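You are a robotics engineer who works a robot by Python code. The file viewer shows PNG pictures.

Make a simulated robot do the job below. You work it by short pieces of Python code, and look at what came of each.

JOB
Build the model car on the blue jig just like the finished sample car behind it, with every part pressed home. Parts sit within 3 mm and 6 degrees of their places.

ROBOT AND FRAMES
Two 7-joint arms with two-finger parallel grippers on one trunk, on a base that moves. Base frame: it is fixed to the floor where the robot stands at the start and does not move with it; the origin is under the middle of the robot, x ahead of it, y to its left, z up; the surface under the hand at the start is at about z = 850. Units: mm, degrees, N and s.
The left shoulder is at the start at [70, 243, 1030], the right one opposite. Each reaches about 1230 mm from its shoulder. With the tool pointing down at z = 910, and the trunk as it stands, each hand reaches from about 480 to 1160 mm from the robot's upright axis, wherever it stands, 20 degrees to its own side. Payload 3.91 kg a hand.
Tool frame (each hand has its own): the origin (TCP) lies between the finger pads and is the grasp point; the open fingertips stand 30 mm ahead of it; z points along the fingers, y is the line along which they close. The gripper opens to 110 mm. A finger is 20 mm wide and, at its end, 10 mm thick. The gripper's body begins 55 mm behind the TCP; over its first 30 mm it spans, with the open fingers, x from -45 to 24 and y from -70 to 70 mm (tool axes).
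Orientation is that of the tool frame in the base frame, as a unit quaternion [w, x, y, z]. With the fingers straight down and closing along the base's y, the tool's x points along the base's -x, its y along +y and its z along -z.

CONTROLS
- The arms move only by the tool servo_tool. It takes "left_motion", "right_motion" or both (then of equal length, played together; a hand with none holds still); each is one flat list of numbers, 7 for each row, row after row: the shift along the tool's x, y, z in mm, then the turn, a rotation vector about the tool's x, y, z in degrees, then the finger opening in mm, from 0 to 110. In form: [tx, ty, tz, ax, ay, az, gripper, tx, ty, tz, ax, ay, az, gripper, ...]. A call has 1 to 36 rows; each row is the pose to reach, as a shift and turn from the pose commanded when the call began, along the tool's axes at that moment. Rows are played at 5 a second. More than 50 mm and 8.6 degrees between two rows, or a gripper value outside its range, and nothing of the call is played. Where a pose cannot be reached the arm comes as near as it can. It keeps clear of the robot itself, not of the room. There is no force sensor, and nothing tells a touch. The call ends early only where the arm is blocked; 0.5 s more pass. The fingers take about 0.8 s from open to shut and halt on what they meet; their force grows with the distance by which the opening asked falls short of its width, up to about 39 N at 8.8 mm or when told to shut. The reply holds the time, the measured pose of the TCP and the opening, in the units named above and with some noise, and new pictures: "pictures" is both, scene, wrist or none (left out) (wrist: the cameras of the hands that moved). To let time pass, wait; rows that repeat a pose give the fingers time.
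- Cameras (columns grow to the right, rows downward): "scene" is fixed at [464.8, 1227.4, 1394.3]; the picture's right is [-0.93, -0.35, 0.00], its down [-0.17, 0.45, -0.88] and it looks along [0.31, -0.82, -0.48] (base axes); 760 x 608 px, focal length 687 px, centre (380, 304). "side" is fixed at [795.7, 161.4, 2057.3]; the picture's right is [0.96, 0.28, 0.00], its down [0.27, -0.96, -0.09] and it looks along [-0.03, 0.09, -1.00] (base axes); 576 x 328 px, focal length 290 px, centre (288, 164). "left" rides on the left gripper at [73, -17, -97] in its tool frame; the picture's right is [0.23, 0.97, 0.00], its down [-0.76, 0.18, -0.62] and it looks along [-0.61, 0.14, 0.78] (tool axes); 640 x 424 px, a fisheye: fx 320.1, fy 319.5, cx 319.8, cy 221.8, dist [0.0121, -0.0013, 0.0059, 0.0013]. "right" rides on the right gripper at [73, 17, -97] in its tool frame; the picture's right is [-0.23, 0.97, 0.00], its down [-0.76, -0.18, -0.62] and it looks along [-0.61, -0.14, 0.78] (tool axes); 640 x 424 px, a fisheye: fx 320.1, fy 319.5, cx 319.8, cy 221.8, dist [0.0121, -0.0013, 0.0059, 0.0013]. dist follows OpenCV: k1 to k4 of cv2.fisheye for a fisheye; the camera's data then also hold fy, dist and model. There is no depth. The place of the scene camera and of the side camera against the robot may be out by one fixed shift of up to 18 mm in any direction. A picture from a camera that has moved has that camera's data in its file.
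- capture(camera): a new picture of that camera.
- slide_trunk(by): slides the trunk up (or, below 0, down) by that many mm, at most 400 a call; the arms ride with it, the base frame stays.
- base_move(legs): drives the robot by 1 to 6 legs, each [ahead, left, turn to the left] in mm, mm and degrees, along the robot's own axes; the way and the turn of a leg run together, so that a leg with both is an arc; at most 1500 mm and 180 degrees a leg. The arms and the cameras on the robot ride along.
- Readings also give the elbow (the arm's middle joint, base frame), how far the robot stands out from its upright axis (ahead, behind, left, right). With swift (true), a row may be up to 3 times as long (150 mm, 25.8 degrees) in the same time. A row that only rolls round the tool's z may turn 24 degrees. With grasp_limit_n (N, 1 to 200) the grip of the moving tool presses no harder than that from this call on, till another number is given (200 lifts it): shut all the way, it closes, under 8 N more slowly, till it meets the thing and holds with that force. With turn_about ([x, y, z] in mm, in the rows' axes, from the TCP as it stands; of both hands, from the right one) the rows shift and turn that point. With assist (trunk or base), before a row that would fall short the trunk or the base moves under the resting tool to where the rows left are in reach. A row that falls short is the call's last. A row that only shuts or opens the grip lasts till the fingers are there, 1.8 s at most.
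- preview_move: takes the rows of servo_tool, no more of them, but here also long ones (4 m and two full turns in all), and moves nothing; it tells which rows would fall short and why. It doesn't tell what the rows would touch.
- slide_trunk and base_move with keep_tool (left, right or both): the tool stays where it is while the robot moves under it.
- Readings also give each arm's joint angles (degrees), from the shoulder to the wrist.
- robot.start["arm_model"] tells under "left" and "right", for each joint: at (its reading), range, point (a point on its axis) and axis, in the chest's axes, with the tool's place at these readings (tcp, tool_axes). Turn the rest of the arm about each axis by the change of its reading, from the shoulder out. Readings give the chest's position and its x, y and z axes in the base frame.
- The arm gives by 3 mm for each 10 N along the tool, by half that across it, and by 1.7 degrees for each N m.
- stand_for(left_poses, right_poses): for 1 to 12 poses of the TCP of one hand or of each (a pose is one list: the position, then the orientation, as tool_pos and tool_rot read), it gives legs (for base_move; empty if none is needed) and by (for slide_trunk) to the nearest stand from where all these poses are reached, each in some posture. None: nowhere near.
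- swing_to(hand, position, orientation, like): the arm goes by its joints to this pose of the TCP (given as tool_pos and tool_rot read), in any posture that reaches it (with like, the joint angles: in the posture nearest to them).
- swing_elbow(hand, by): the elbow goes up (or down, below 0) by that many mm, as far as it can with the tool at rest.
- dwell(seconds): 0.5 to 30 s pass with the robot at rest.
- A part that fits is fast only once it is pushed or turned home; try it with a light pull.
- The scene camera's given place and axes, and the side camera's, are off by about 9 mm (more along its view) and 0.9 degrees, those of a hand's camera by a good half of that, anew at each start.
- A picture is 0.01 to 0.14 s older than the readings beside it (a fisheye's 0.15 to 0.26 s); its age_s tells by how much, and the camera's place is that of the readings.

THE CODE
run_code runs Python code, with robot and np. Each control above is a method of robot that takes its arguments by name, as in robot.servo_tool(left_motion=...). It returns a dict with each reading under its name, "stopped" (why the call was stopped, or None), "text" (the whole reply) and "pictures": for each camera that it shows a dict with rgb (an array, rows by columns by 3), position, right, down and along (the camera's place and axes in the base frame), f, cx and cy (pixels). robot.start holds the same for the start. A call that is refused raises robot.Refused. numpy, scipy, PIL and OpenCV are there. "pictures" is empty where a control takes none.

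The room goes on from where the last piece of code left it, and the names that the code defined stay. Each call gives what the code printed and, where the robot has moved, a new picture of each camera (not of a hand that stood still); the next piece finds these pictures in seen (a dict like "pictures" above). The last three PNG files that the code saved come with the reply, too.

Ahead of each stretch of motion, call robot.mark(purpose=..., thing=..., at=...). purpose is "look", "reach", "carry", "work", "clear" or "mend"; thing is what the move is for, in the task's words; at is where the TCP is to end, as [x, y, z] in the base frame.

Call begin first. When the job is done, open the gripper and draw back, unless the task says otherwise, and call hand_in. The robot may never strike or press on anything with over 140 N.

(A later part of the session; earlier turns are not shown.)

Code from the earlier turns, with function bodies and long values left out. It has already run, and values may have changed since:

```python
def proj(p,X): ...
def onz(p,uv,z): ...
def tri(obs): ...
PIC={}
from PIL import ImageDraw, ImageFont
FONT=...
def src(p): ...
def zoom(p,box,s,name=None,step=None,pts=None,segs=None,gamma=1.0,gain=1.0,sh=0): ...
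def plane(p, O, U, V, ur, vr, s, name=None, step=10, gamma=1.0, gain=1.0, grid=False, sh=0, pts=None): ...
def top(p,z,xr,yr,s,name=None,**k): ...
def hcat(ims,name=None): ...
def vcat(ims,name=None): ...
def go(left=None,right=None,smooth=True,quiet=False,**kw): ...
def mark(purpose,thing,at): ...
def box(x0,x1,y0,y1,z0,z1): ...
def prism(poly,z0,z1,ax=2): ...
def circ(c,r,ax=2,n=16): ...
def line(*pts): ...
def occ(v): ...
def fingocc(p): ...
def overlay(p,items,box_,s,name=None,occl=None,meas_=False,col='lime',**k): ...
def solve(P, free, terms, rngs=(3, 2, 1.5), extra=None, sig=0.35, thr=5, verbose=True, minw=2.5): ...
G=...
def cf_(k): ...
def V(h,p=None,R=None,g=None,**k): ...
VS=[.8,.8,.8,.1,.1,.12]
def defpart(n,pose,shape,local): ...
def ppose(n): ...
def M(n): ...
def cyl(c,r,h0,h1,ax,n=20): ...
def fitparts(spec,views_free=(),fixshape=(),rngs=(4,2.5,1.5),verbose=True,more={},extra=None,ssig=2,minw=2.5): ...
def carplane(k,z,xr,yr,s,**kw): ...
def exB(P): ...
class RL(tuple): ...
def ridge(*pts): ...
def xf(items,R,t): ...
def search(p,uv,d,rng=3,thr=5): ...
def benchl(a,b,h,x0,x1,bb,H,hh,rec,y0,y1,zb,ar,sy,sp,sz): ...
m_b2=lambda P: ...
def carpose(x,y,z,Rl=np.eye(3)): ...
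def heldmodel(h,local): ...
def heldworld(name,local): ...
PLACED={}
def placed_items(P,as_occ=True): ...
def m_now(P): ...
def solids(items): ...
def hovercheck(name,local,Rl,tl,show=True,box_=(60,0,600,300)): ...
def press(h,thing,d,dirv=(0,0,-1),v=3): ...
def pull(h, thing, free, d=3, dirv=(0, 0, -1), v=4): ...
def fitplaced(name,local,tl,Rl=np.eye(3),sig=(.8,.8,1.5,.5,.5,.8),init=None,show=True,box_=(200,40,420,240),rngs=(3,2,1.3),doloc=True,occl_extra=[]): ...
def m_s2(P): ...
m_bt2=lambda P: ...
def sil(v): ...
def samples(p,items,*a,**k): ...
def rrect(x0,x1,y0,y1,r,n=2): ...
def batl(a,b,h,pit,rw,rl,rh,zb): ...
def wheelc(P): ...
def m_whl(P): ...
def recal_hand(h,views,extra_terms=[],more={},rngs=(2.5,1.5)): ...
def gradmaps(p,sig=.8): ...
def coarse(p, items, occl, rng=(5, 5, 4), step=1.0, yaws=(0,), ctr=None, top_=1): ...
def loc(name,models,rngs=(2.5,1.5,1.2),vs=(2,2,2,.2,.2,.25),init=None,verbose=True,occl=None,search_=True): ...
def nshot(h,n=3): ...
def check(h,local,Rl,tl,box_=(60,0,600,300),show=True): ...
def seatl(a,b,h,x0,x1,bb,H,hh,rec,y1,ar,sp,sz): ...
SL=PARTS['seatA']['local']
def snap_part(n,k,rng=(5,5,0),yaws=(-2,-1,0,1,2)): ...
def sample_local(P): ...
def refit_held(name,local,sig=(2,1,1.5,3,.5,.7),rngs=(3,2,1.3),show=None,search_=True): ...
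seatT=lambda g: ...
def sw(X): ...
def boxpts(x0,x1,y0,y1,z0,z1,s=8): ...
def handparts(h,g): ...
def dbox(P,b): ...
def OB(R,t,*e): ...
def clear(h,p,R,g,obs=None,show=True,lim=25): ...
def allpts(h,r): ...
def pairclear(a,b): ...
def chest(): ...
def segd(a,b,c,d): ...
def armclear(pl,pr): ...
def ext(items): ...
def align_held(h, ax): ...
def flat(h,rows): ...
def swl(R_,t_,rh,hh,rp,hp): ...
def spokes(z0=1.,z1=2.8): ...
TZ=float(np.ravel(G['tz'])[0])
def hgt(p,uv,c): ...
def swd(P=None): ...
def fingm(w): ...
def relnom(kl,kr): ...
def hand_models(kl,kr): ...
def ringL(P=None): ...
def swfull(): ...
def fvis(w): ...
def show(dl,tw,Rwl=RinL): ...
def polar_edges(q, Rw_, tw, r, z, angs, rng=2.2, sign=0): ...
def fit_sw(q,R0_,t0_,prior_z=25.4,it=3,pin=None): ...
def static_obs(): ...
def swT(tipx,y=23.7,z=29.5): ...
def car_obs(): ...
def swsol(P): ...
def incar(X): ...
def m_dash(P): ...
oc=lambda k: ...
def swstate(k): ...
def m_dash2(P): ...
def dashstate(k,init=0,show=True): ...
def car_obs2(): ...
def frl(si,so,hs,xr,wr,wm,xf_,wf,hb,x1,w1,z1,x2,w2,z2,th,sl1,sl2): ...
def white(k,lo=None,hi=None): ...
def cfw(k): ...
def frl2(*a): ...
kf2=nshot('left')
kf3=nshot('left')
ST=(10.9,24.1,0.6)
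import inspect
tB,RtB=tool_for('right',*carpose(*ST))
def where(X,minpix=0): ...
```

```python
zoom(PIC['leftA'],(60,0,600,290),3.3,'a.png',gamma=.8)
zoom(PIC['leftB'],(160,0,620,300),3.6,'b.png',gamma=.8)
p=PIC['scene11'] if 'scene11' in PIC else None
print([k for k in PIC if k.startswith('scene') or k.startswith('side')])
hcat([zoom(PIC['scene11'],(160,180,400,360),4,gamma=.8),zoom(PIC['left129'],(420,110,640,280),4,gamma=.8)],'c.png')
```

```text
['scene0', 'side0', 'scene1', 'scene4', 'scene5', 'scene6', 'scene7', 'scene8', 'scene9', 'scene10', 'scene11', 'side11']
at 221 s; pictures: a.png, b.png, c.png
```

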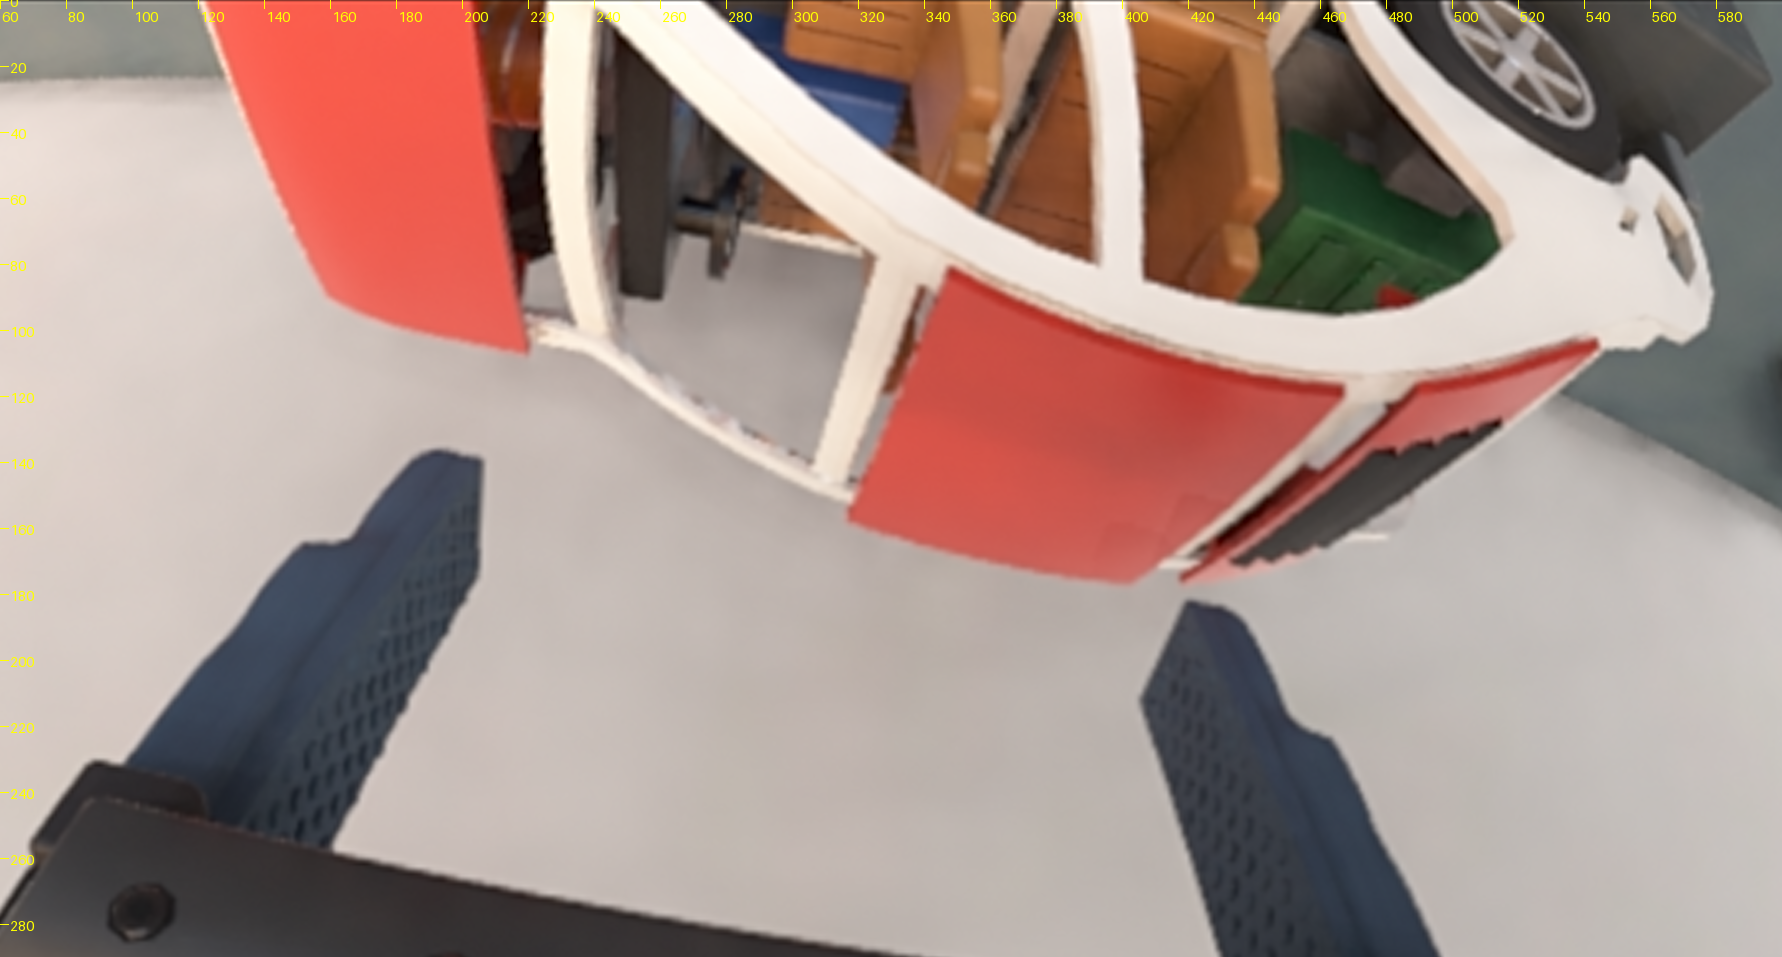

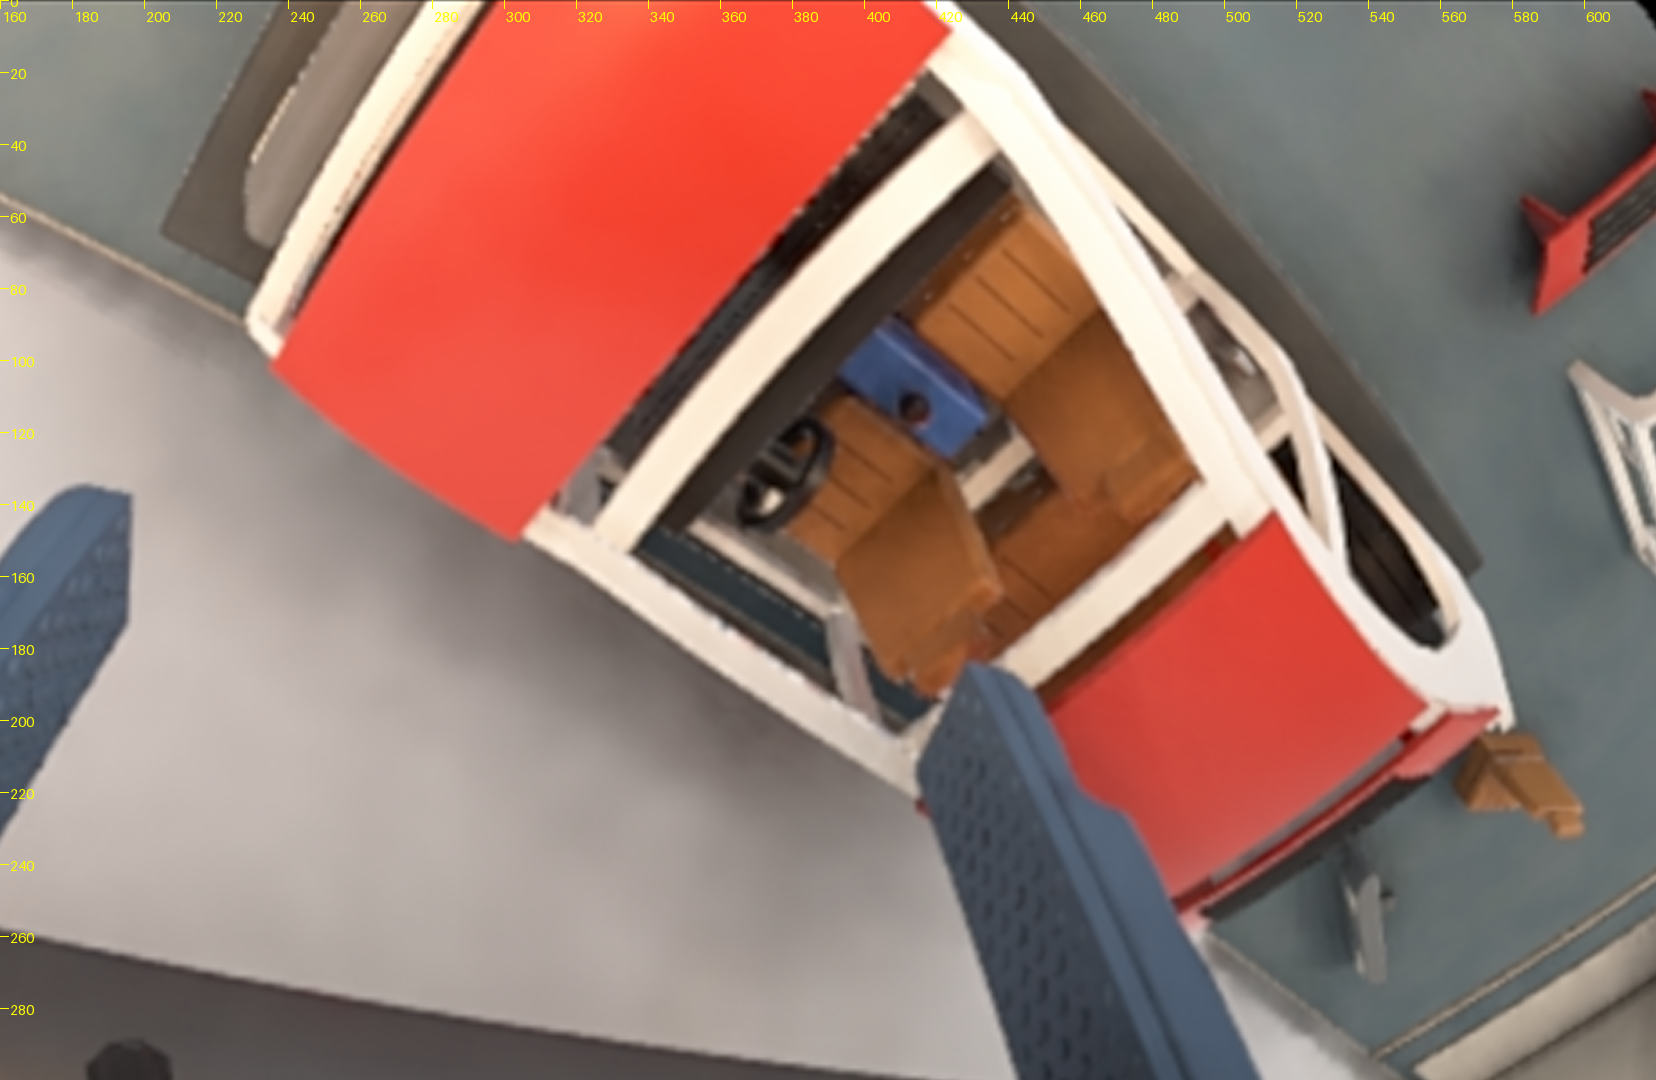

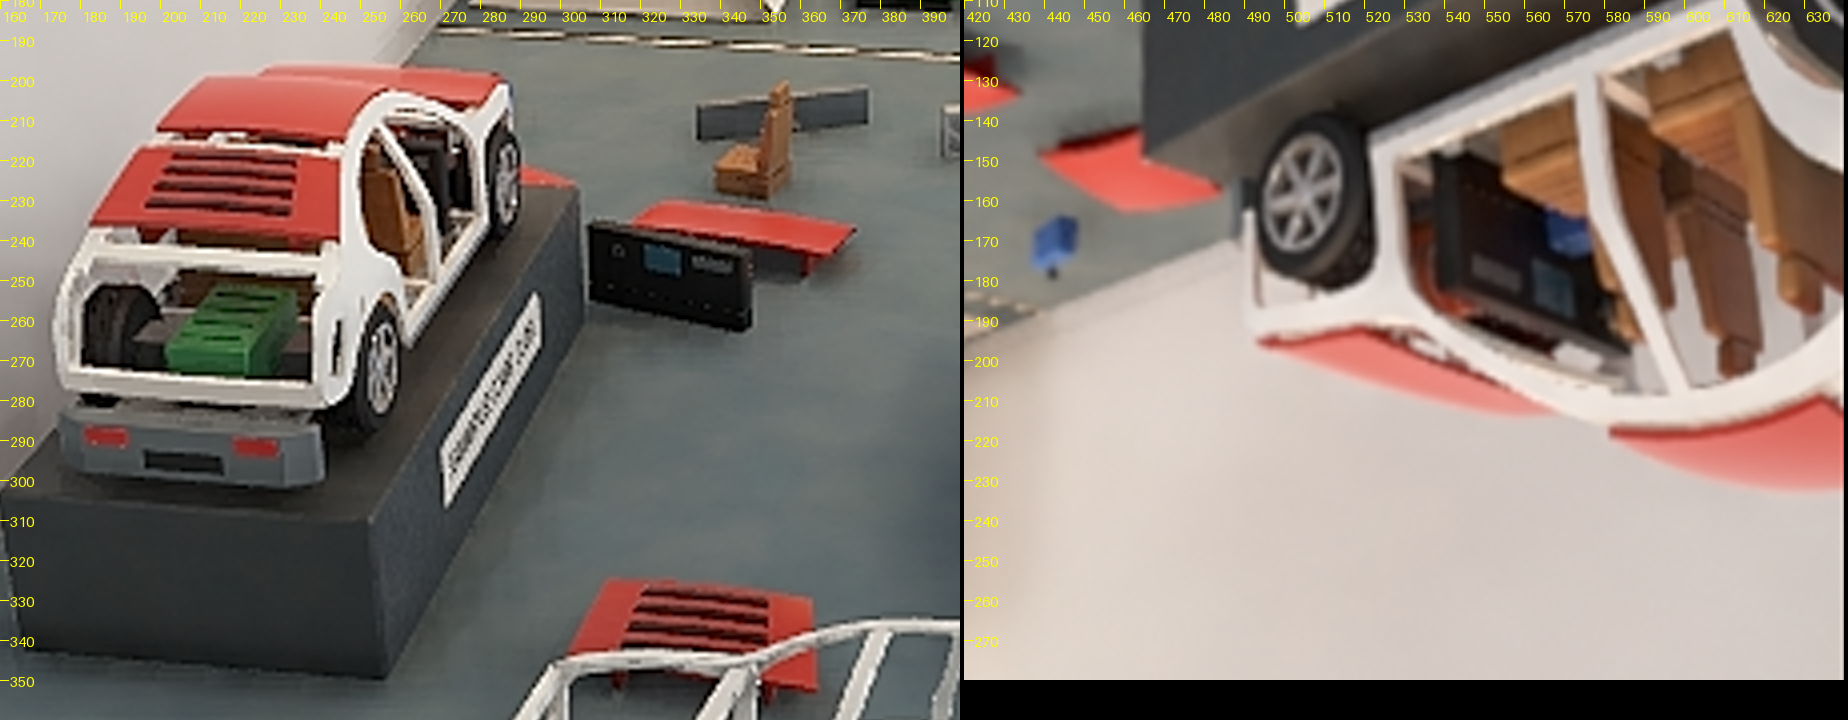

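```python
def crop(k,X,r,s=600,**kw):
    p=PIC[k]; X=np.array(X,float); uv=proj(p,X)[0]; d=np.linalg.norm(X-p['position']); rp=r*p['f']/d
    b=np.r_[uv-rp,uv+rp].round().astype(int); im=zoom(p,b,s/(b[2]-b[0]),**kw); ImageDraw.Draw(im).text((s-90,s-20),k,fill='white',font=FONT); return im
def sheet(ks,X,r,s=480,nc=4,name='a.png',**kw):
    ims=[crop(k,X,r,s,**kw) for k in ks]; return vcat([hcat(ims[i:i+nc]) for i in range(0,len(ims),nc)],name)
print([(o[0],o[1]) for o in where((968,80,855))])
print([(o[0],o[1]) for o in where((1118,75,855))])
sheet(['right128','left138','left134','right3','right0','right1','left129','scene11'],(968,80,855),75,gamma=.8)
sheet(['left136','left134','right1','right0','right159','left129','right157','right142'],(1118,75,855),75,name='b.png',gamma=.8)
```

```text
[(np.float64(0.46), 'right166'), (np.float64(0.46), 'right168'), (np.float64(0.59), 'left121'), (np.float64(0.62), 'right164'), (np.float64(0.7), 'left118'), (np.float64(0.78), 'right142'), (np.float64(1.02), 'right128'), (np.float64(1.11), 'left138'), (np.float64(1.11), 'left139'), (np.float64(1.12), 'left136'), (np.float64(1.21), 'right3'), (np.float64(1.21), 'right4'), (np.float64(1.21), 'right5'), (np.float64(1.21), 'right6'), (np.float64(1.21), 'left134'), (np.float64(1.22), 'right2'), (np.float64(1.36), 'left7'), (np.float64(1.36), 'right159'), (np.float64(1.44), 'left15'), (np.float64(1.44), 'left16'), (np.float64(1.44), 'left17'), (np.float64(1.44), 'left18'), (np.float64(1.44), 'left19'), (np.float64(1.44), 'left21'), (np.float64(1.44), 'left22'), (np.float64(1.44), 'left23'), (np.float64(1.44), 'left24'), (np.float64(1.45), 'left20'), (np.float64(1.46), 'left14'), (np.float64(1.58), 'right0'), (np.float64(1.62), 'left129'), (np.float64(2.01), 'scene0'), (np.float64(2.01),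 'scene1'), (np.float64(2.01), 'scene4'), (np.float64(2.01), 'scene5'), (np.float64(2.01), 'scene6'), (np.float64(2.01), 'scene7'), (np.float64(2.01), 'scene8'), (np.float64(2.01), 'scene9'), (np.float64(2.01), 'scene10'), (np.float64(2.01), 'scene11'), (np.float64(2.32), 'left1'), (np.float64(2.48), 'left0'), (np.float64(4.2), 'side0'), (np.float64(4.2), 'side11')]
[(np.float64(1.46), 'left136'), (np.float64(1.46), 'left138'), (np.float64(1.46), 'left139'), (np.float64(1.55), 'left134'), (np.float64(1.6), 'right1'), (np.float64(1.7), 'right159'), (np.float64(1.77), 'right0'), (np.float64(1.91), 'left129'), (np.float64(2.11), 'scene0'), (np.float64(2.11), 'scene1'), (np.float64(2.11), 'scene4'), (np.float64(2.11), 'scene5'), (np.float64(2.11), 'scene6'), (np.float64(2.11), 'scene7'), (np.float64(2.11), 'scene8'), (np.float64(2.11), 'scene9'), (np.float64(2.11), 'scene10'), (np.float64(2.11), 'scene11'), (np.float64(2.53), 'left1'), (np.float64(2.75), 'left0'), (np.float64(4.3), 'side0'), (np.float64(4.3), 'side11')]
at 221 s; pictures: a.png, b.png
```

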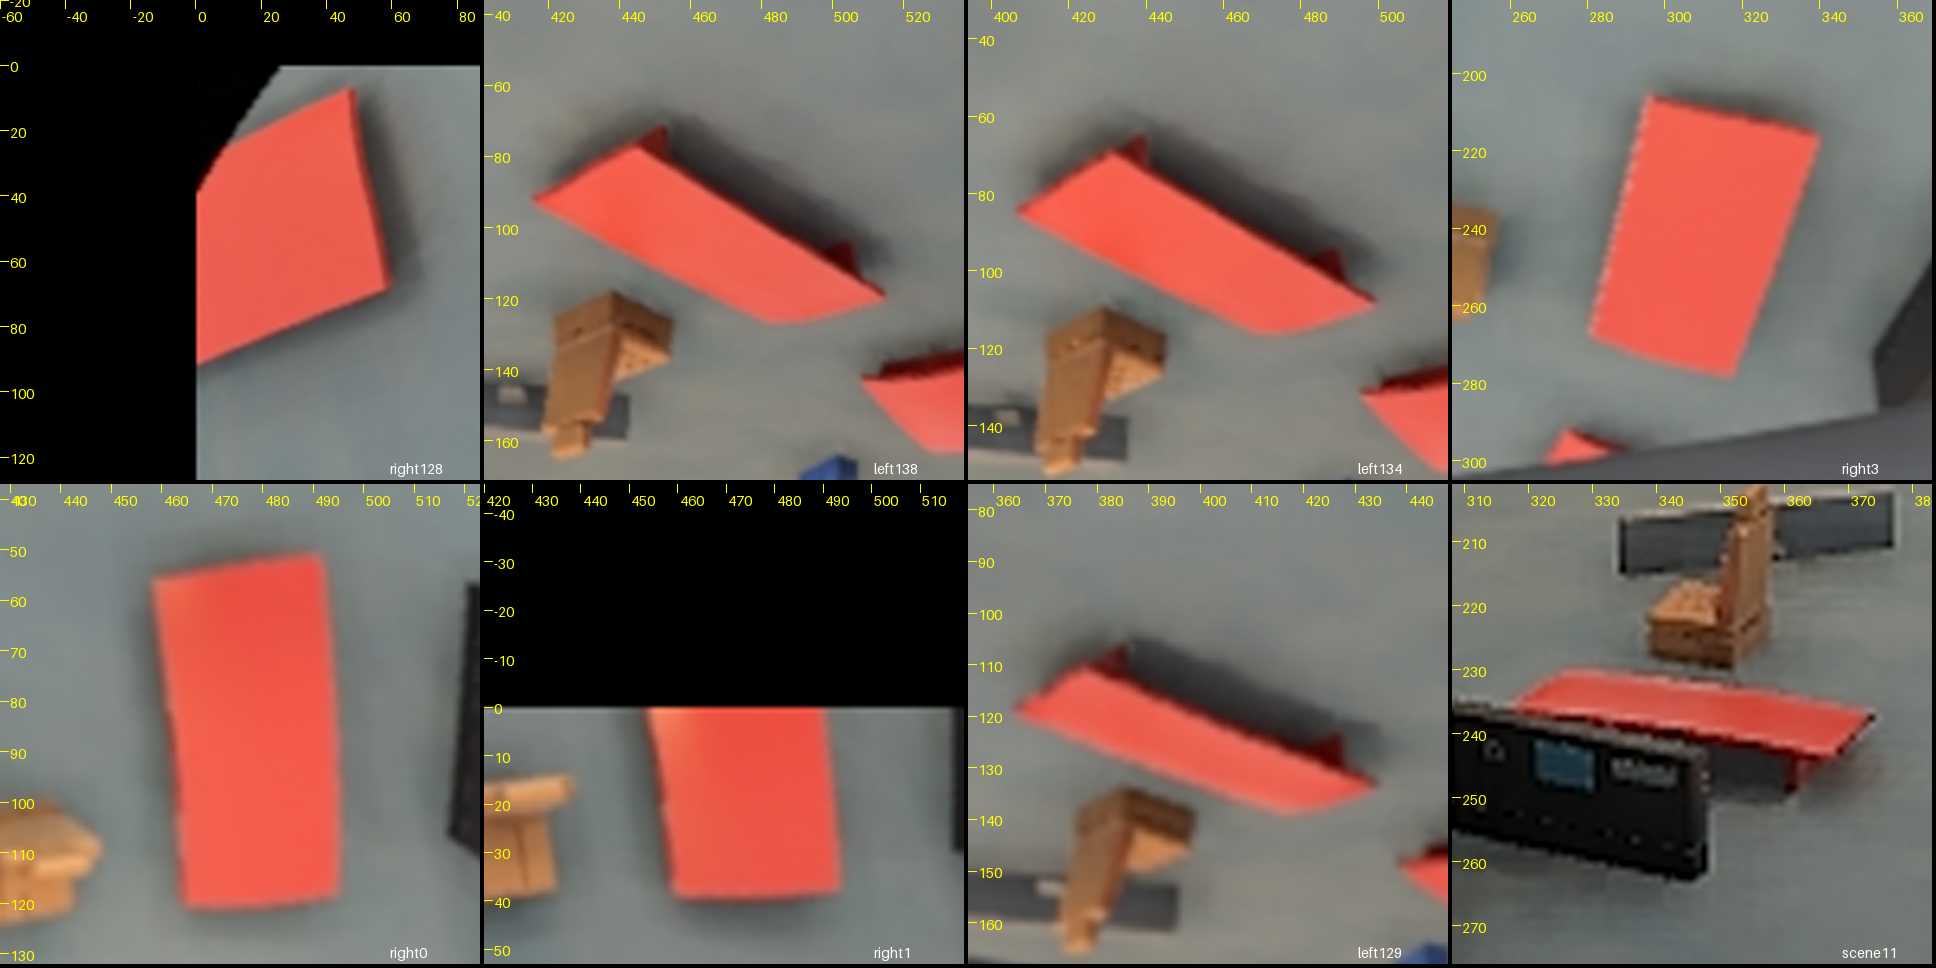

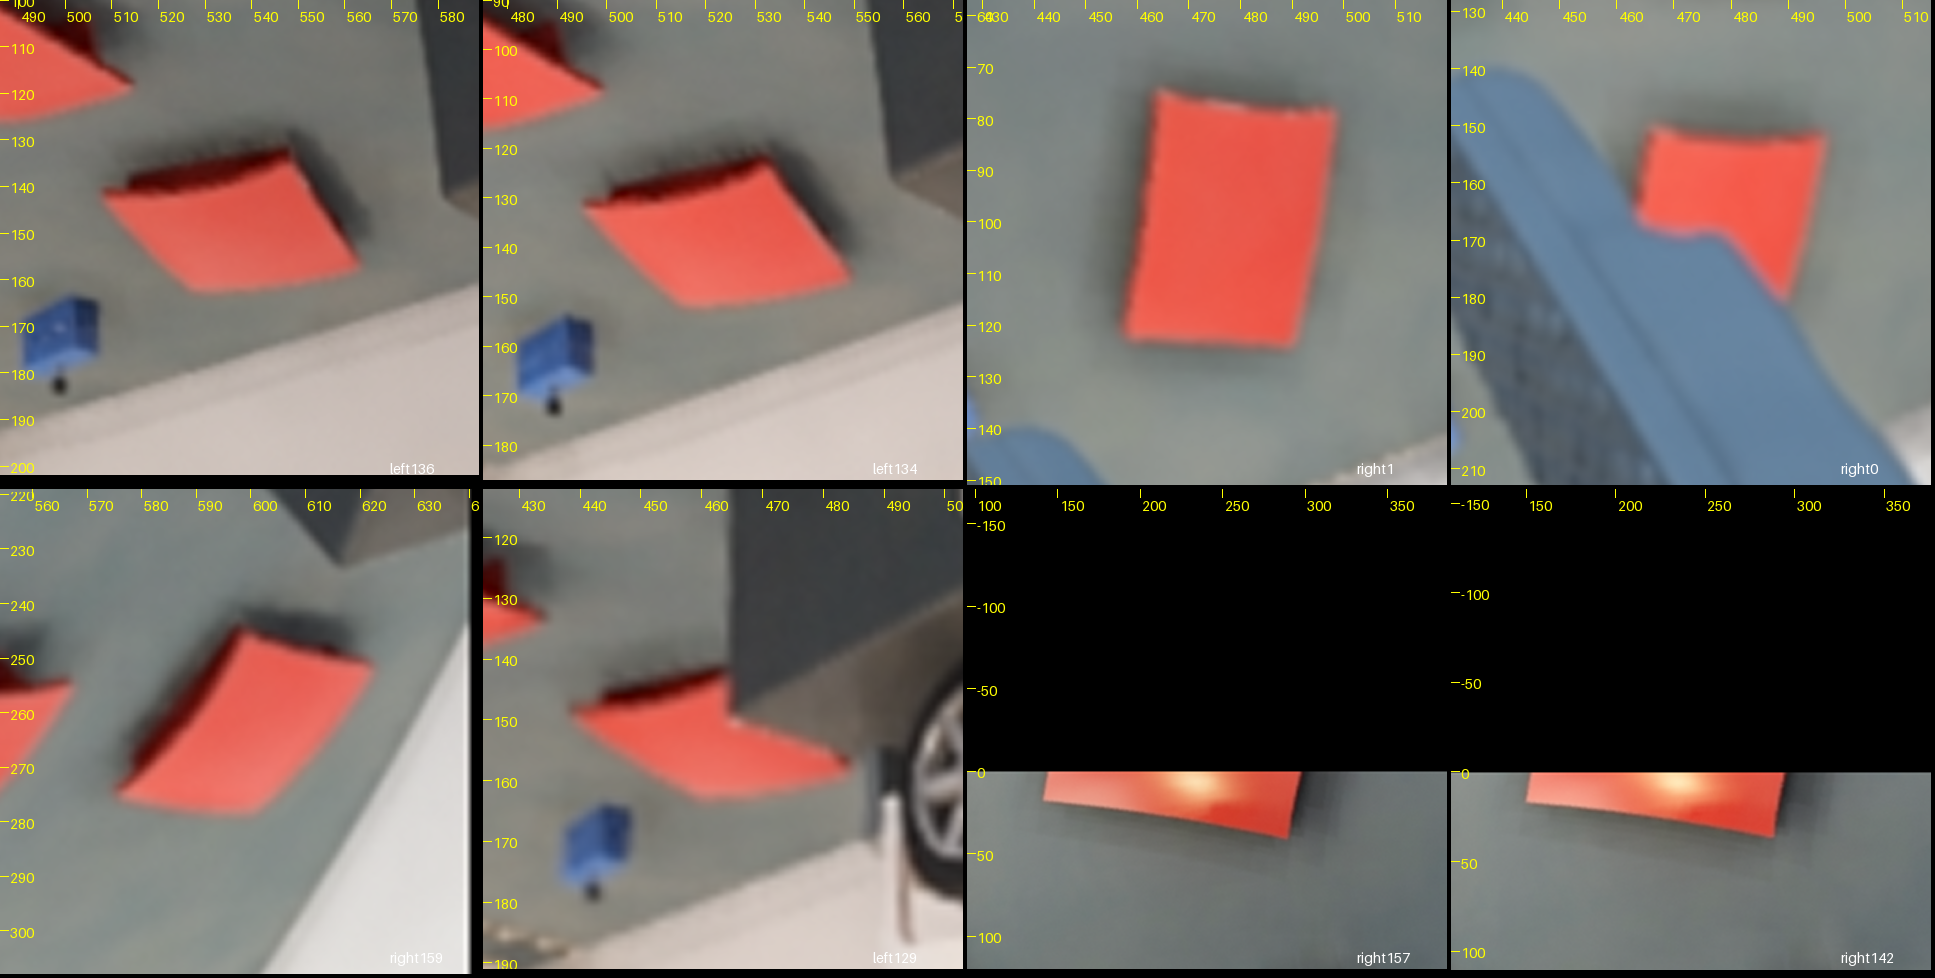

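```python
np.set_printoptions(precision=2,suppress=True,linewidth=170)
ob={'A':[('left118',(420,94)),('left121',(442,95.3)),('left138',(515,118)),('right3',(317,278)),('left129',(434,133))],
'B':[('left118',(482,112.7)),('left121',(512,118)),('right3',(280,267)),('right164',(345,40.5))],
'C':[('left118',(449.3,245.3)),('left121',(468.7,272)),('left138',(416,92)),('right3',(295,205)),('right164',(189,95.5)),('left129',(364,119))],
'D':[('left118',(391,248)),('left121',(401.3,277.3)),('left138',(445,77)),('right3',(340,216)),('right164',(151,28)),('left129',(377,110.5))]}
HC={}
for c,o in ob.items():
    X,r=tri([(PIC[k],np.array(uv)) for k,uv in o]); HC[c]=X; print(c,X,r)
print([np.linalg.norm(HC[a]-HC[b]) for a,b in('AB','BC','CD','DA')],TZ)
```

```text
A [1016.04  106.8   863.14] [array([1.6, 1.5]), array([0.3, 0.9]), array([0.7, 3.2]), array([ 0.1, -0.8]), array([ 0.9, -1.7])]
B [1016.38   57.95  856.96] [array([ 0.7, -0. ]), array([-0.1, -0.2]), array([ 0.8, -0.2]), array([0.5, 0.9])]
C [915.76  53.77 857.45] [array([0.8, 0.7]), array([-0.6,  0.8]), array([-0. ,  2.1]), array([0.5, 0.9]), array([0.6, 1.6]), array([ 0.4, -2.2])]
D [911.33 102.58 864.04] [array([0.4, 0.9]), array([0.1, 2.2]), array([0.4, 2.1]), array([-0.4,  0.2]), array([-0.2,  1.3]), array([ 1.4, -2. ])]
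[np.float64(49.23237039776816), np.float64(100.70181232853307), np.float64(49.44755576326029), np.float64(104.8072097122537)] 849.392249329493
at 221 s; pictures: none, as the robot has not moved
```

```python
print(kf2,kf3,G['fr'],G['fr_s'])
zoom(PIC[kf3],(0,0,640,330),3,'a.png')
zoom(PIC['left156'],(100,0,600,300),3.6,'b.png')
print([(o[0],o[1]) for o in where((800,555,890))][:30])
import types
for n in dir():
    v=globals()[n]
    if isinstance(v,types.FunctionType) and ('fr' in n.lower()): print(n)
```

```text
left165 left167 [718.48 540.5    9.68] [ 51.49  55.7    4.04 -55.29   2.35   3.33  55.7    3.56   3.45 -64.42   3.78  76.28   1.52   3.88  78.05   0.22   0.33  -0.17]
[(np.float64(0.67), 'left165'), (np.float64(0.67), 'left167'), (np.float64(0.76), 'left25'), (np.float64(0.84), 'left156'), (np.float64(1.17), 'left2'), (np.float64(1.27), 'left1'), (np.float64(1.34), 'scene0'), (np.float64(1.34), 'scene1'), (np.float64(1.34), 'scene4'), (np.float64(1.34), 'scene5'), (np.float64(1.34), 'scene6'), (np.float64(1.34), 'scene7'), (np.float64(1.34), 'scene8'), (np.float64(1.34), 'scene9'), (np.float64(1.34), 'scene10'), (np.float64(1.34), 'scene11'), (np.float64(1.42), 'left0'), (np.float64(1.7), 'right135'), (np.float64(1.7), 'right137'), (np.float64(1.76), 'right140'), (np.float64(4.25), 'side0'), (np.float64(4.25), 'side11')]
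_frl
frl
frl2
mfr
at 221 s; pictures: a.png, b.png
```

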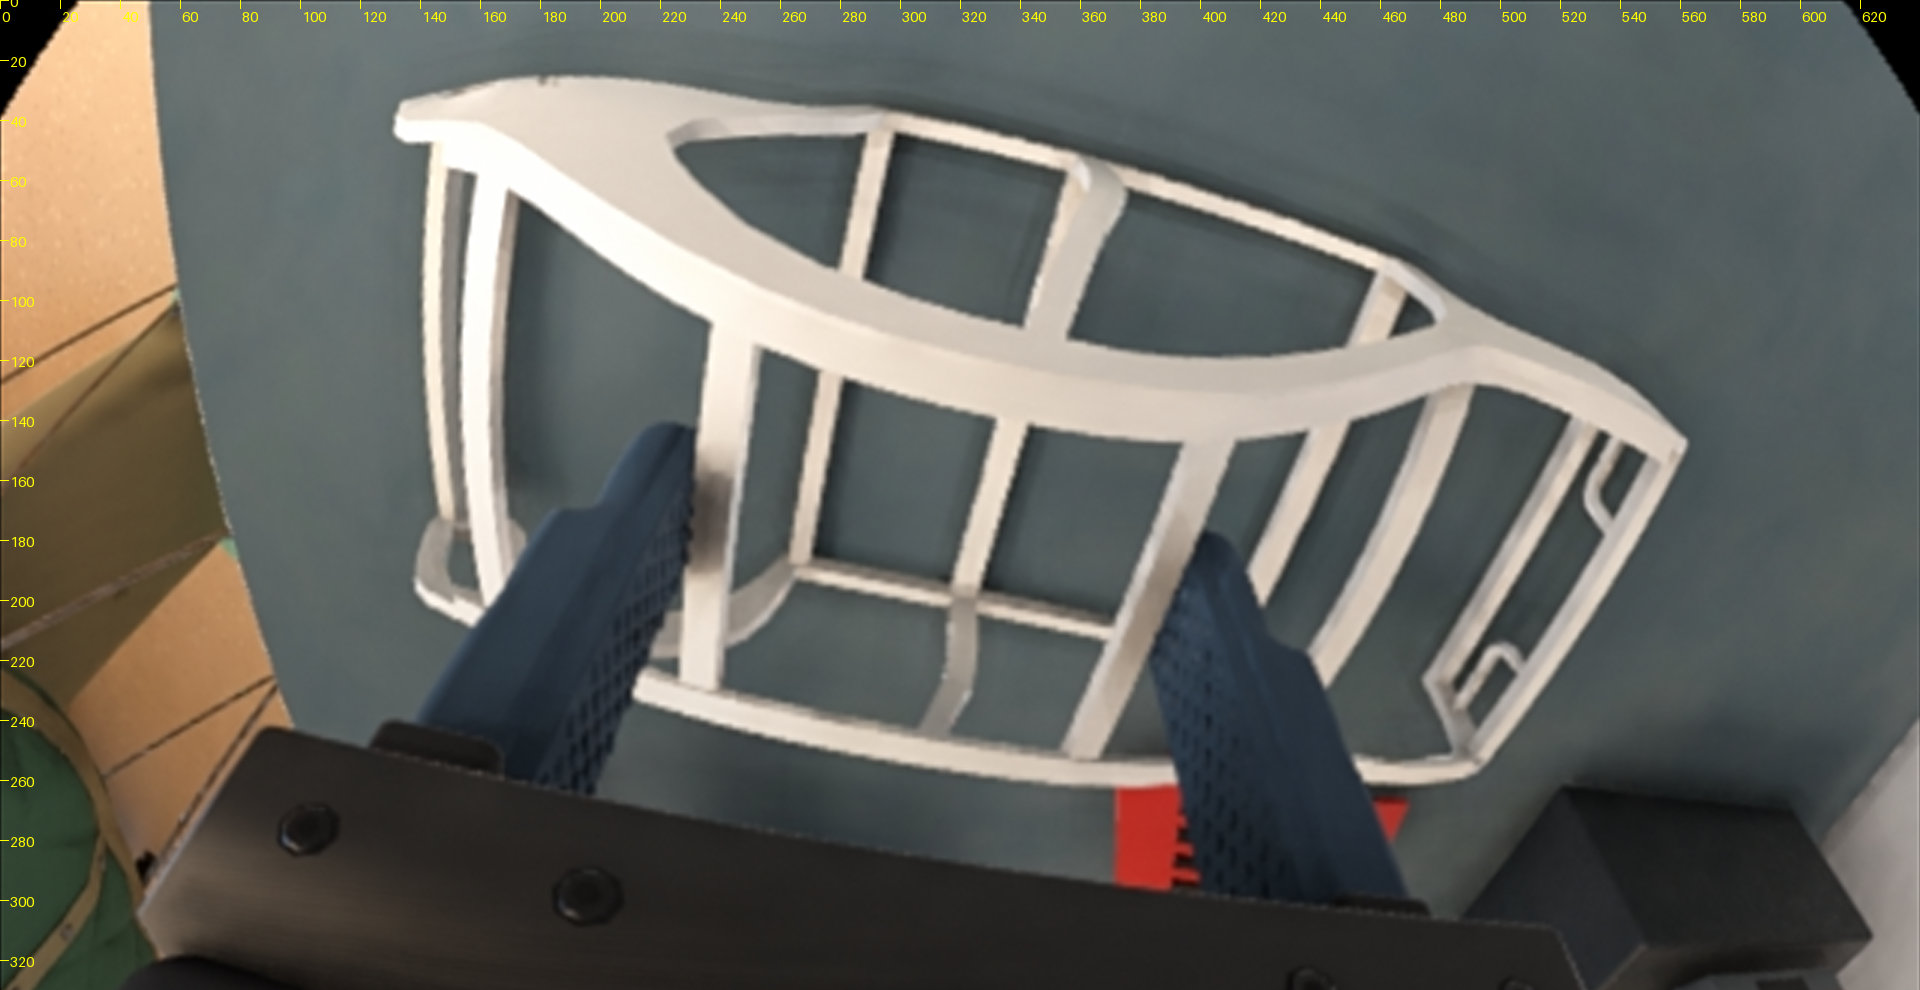

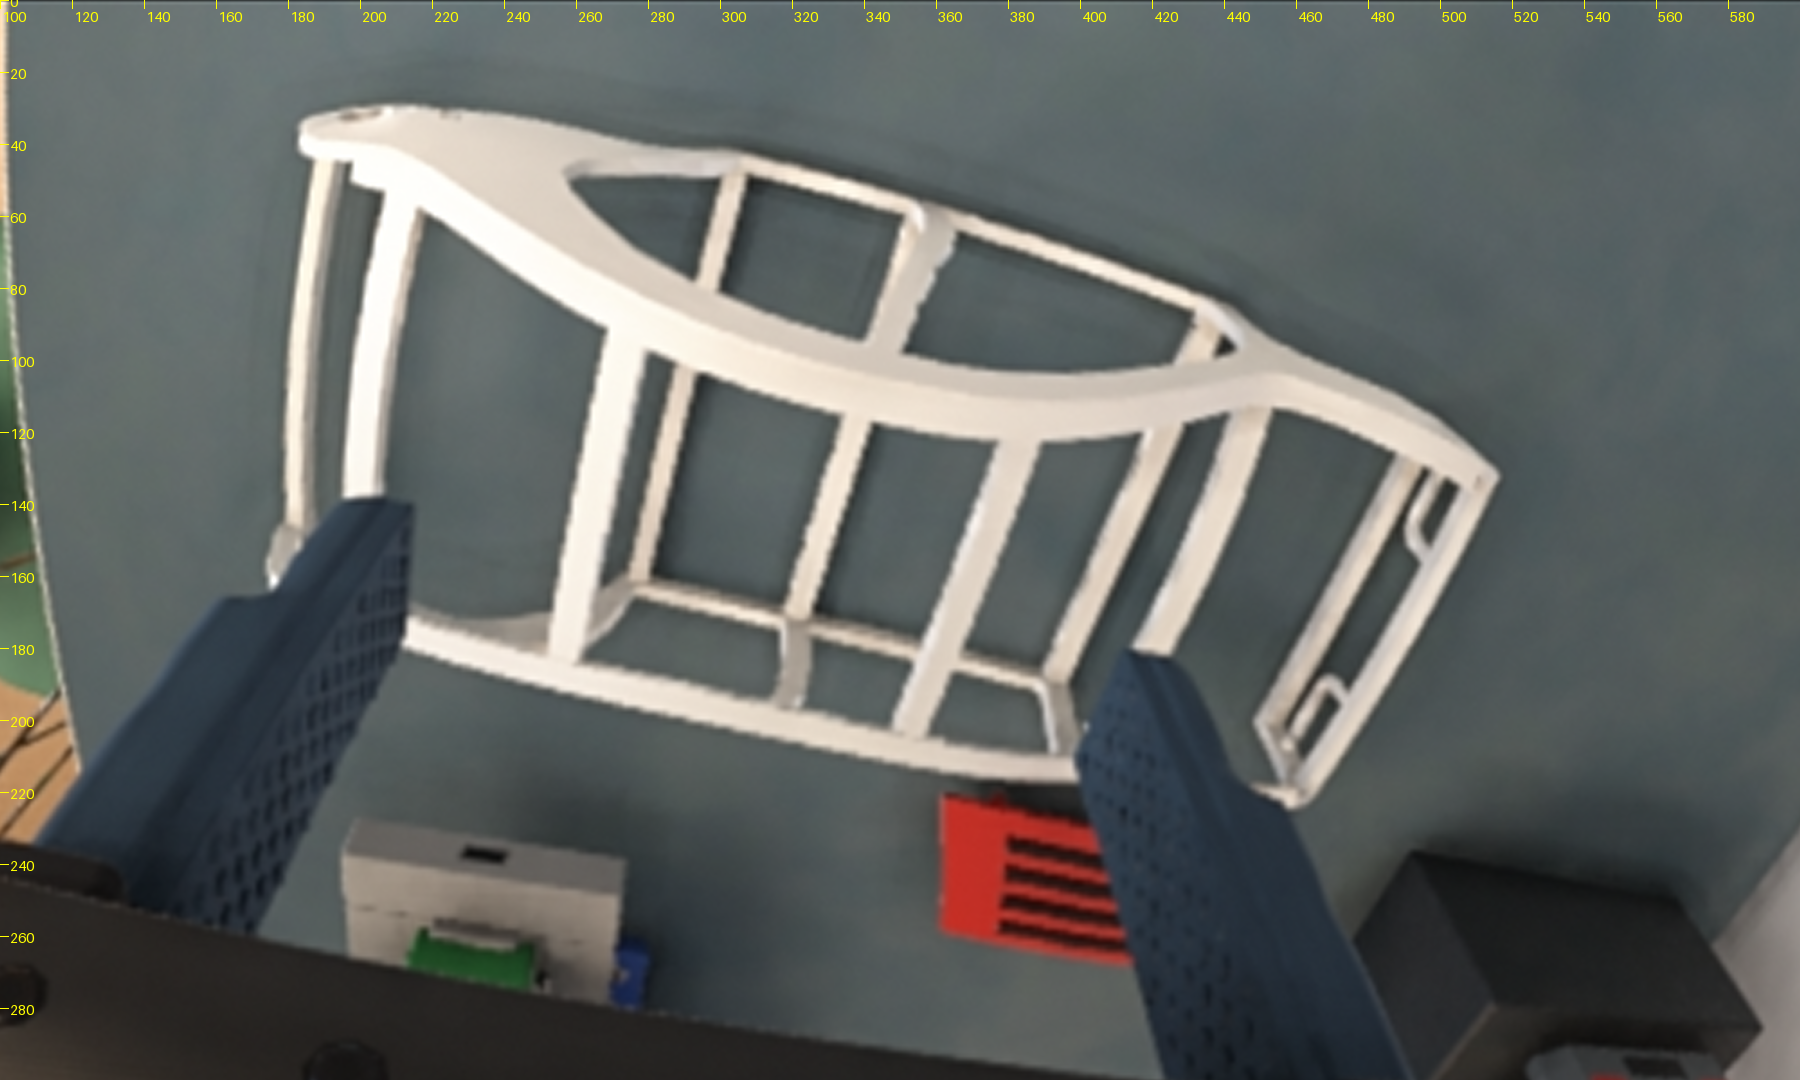

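```python
RD={};CFR={}
def red(k):
    if k not in RD:
        a=src(PIC[k]); l=a[...,0]-(a[...,1]+a[...,2])/2
        RD[k]=np.repeat(np.clip(l,-10,255)[...,None],3,2).astype(np.float32)
    return RD[k]
def cfr(k):
    if k not in CFR: c=cf_(k); CFR[k]=lambda P:dict(c(P),rgbf=red(k))
    return CFR[k]
def psurf(s,u,v):
    # s: L, w(rear,mid,front), z(rear,mid,front), crown ; u,v in -1..1
    L,w0,w1,w2,z0,z1,z2,cr=s[:8]; u=np.asarray(u,float); v=np.asarray(v,float)
    q=lambda a,b,c:b+(c-a)/2*u+((a+c)/2-b)*u*u
    return np.stack(np.broadcast_arrays(u*L/2,v*q(w0,w1,w2),q(z0,z1,z2)+cr*(1-v*v)),-1)
def poutline(s,dz=0):
    t=np.linspace(-1,1,9); d=np.array([0,0,dz])
    return [('L',psurf(s,t,-1)+d),('L',psurf(s,t,1)+d),('L',psurf(s,-1,t)+d),('L',psurf(s,1,t)+d)]
def panel(*s): return poutline(s)
defpart('hood',(964.9,80.3,-87.2),(49,52.4,51.8,50.3,14.2,12,7.8,1.0),panel)
HV=['left118','left121','right164','right166','right3','left138','left129','right128','right0']
for k in HV: print(k,G.get('v_'+k))
print(VS)
ims=[overlay(PIC[k],M('hood')(G),None,470,gamma=.8) for k in HV[:8]]
vcat([hcat(ims[:4]),hcat(ims[4:])],'a.png')
```

```text
left118 [ 0.04  3.05 -0.21  0.14 -0.    0.07]
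left121 [-0.19  0.8  -1.2   0.12 -0.02 -0.08]
right164 [ 0.79  4.62 -1.09  0.09 -0.04  0.04]
right166 None
right3 [-0.3  -0.4  -0.37 -0.06 -0.01  0.02]
left138 None
left129 [ 1.24 -0.4   3.44 -0.1  -0.01  0.04]
right128 [ 3.26 -2.56 -1.06  0.05 -0.05  0.61]
right0 [ 2.25  0.47  1.67  0.23 -0.21 -0.39]
[0.8, 0.8, 0.8, 0.1, 0.1, 0.12]
at 221 s; pictures: a.png
```

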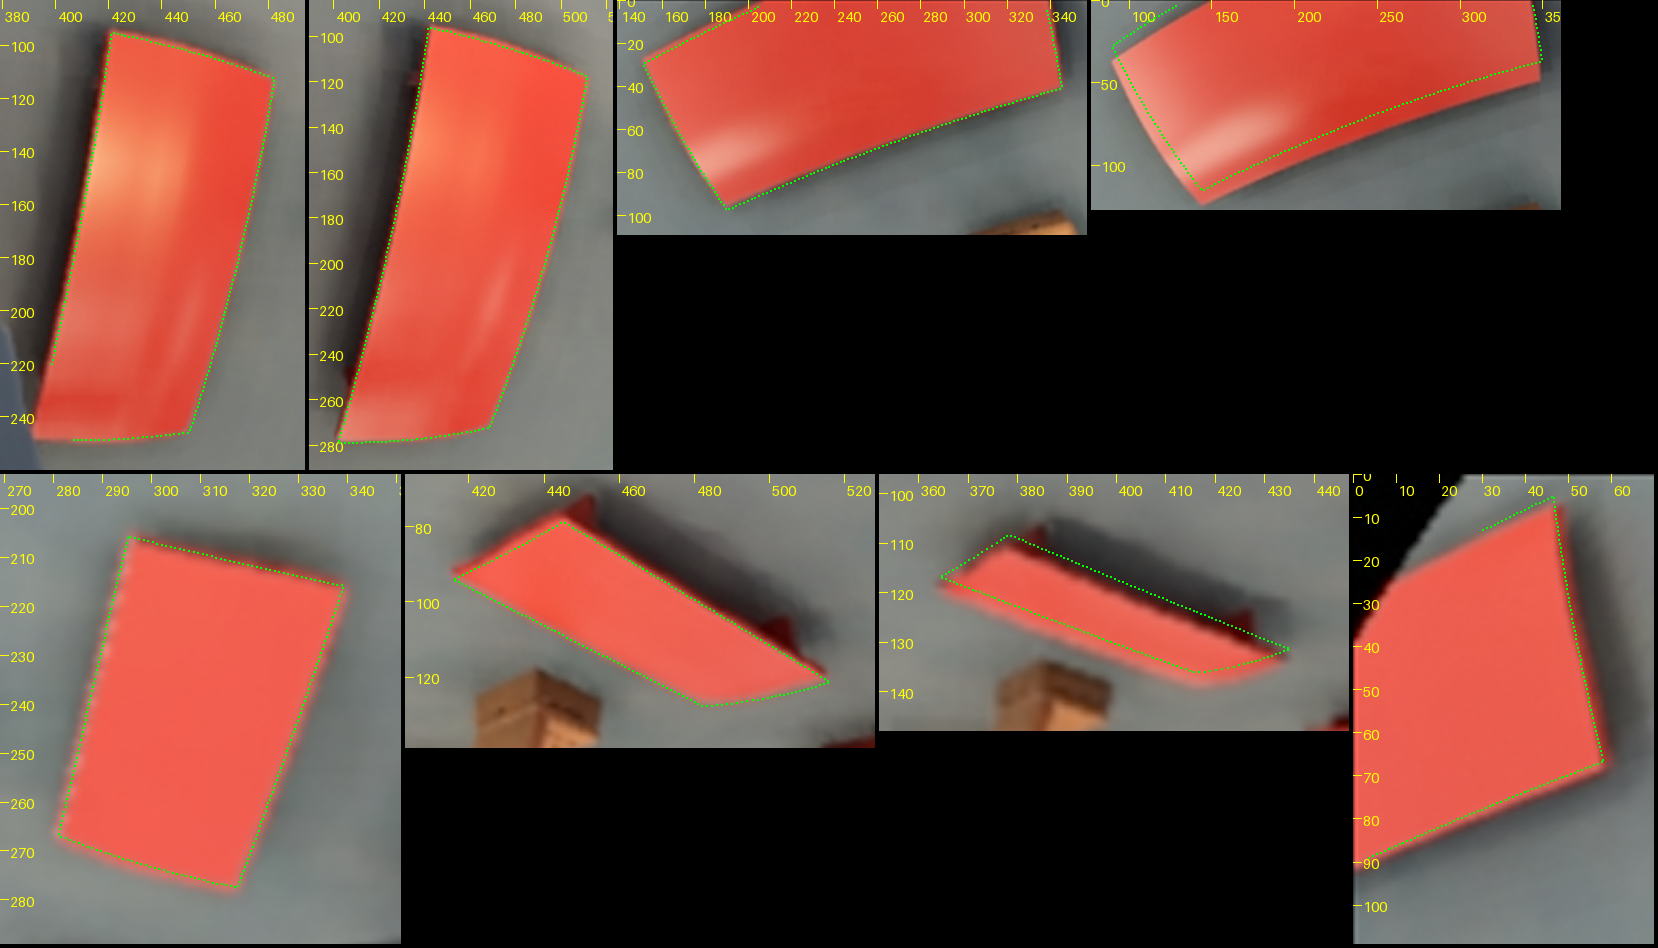

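```python
def redR(k):
    if ('R',k) not in RD:
        a=src(PIC[k]); l=a[...,0]-.35*(a[...,1]+a[...,2])/2
        RD[('R',k)]=np.repeat(l[...,None],3,2).astype(np.float32)
    return RD[('R',k)]
CFX={}
def cfx(k,img=redR,tag='x'):
    key=(k,img,tag)
    if key not in CFX:
        G.setdefault(tag+'_'+k,np.zeros(3)); 
        def f(P,k=k):
            p=PIC[k]; q=dict(p); q['position']=p['position']+P[tag+'_'+k]
            if img: q['rgbf']=img(k)
            return q
        CFX[key]=f
    return CFX[key]
def fitx(models,free,views,rngs=(3,2,1.3),img=redR,tag='x',extra=None,verbose=True,occl=None):
    # views: dict name->sigma of extra shift
    terms=[];fr=dict(free)
    for k,s in views.items():
        c=cfx(k,img,tag); fr[tag+'_'+k]=(s,0)
        for m in models: terms.append((k,c,m,True if occl is None else fingocc(PIC[k])+occl))
    solve(G,fr,terms,rngs,extra=extra,verbose=verbose)
def ovx(k,items,box_=None,s=470,tag='x',**kw):
    q=dict(PIC[k]); q['position']=q['position']+G.get(tag+'_'+k,0); im=overlay(q,items,box_,s,**kw); ImageDraw.Draw(im).text((im.width-80,im.height-18),k,fill='white',font=FONT); return im
for k in HV:
    sc,g,a=coarse(dict(PIC[k],rgbf=redR(k)),M('hood')(G),fingocc(PIC[k]),(6,6,0),.5); G['x_'+k]=-g; print(k,g)
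fitx([M('hood')],{'hood':[3,3,3],'hood_s':2},dict(left118=1,left121=1,right164=1,right166=3,right3=1.5,left138=3,left129=3,right128=2,right0=2))
ims=[ovx(k,M('hood')(G),gamma=.8) for k in HV[:8]]
vcat([hcat(ims[:4]),hcat(ims[4:])],'a.png')
```

```text
left118 [0.  0.5 0. ]
left121 [0.5 0.5 0. ]
right164 [0. 1. 0.]
right166 [-2.  -4.5  0. ]
right3 [0.5 0.  0. ]
left138 [-2.  1.  0.]
left129 [ 3.5 -6.   0. ]
right128 [0.  1.5 0. ]
right0 [5.5 1.5 0. ]
left118:135/0.09 left121:181/0.14 right164:125/0.09 right166:164/0.13 right3:67/0.19 left138:73/0.23 left129:54/0.20 right128:54/0.27 right0:63/0.35
   hood [965.22  80.38 -87.79] +- [0.49 0.5  0.04]
   hood_s [49.62 52.8  52.79 50.45 13.57 12.13  7.47  1.81] +- [0.17 0.2  0.18 0.19 0.68 0.69 0.69 0.18]
   x_left118 [ 0.27 -0.49  0.29] +- [0.53 0.52 0.53]
   x_left121 [0.28 0.77 1.22] +- [0.53 0.52 0.49]
   x_right164 [ 0.24 -0.91  0.46] +- [0.5  0.5  0.52]
   x_right166 [ 1.99  4.19 -0.57] +- [0.51 0.51 0.49]
   x_right3 [ 0.52  0.3  -1.38] +- [0.92 0.58 0.88]
   x_left138 [1.21 0.86 1.41] +- [1.27 1.18 1.  ]
   x_left129 [ 0.37  1.3  -4.14] +- [1.38 2.02 1.24]
   x_right128 [-1.12 -0.64  0.83] +- [1.09 0.51 0.97]
   x_right0 [-4.66 -0.22 -4.01] +- [0.72 0.93 1.37]
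at 221 s; pictures: a.png
```

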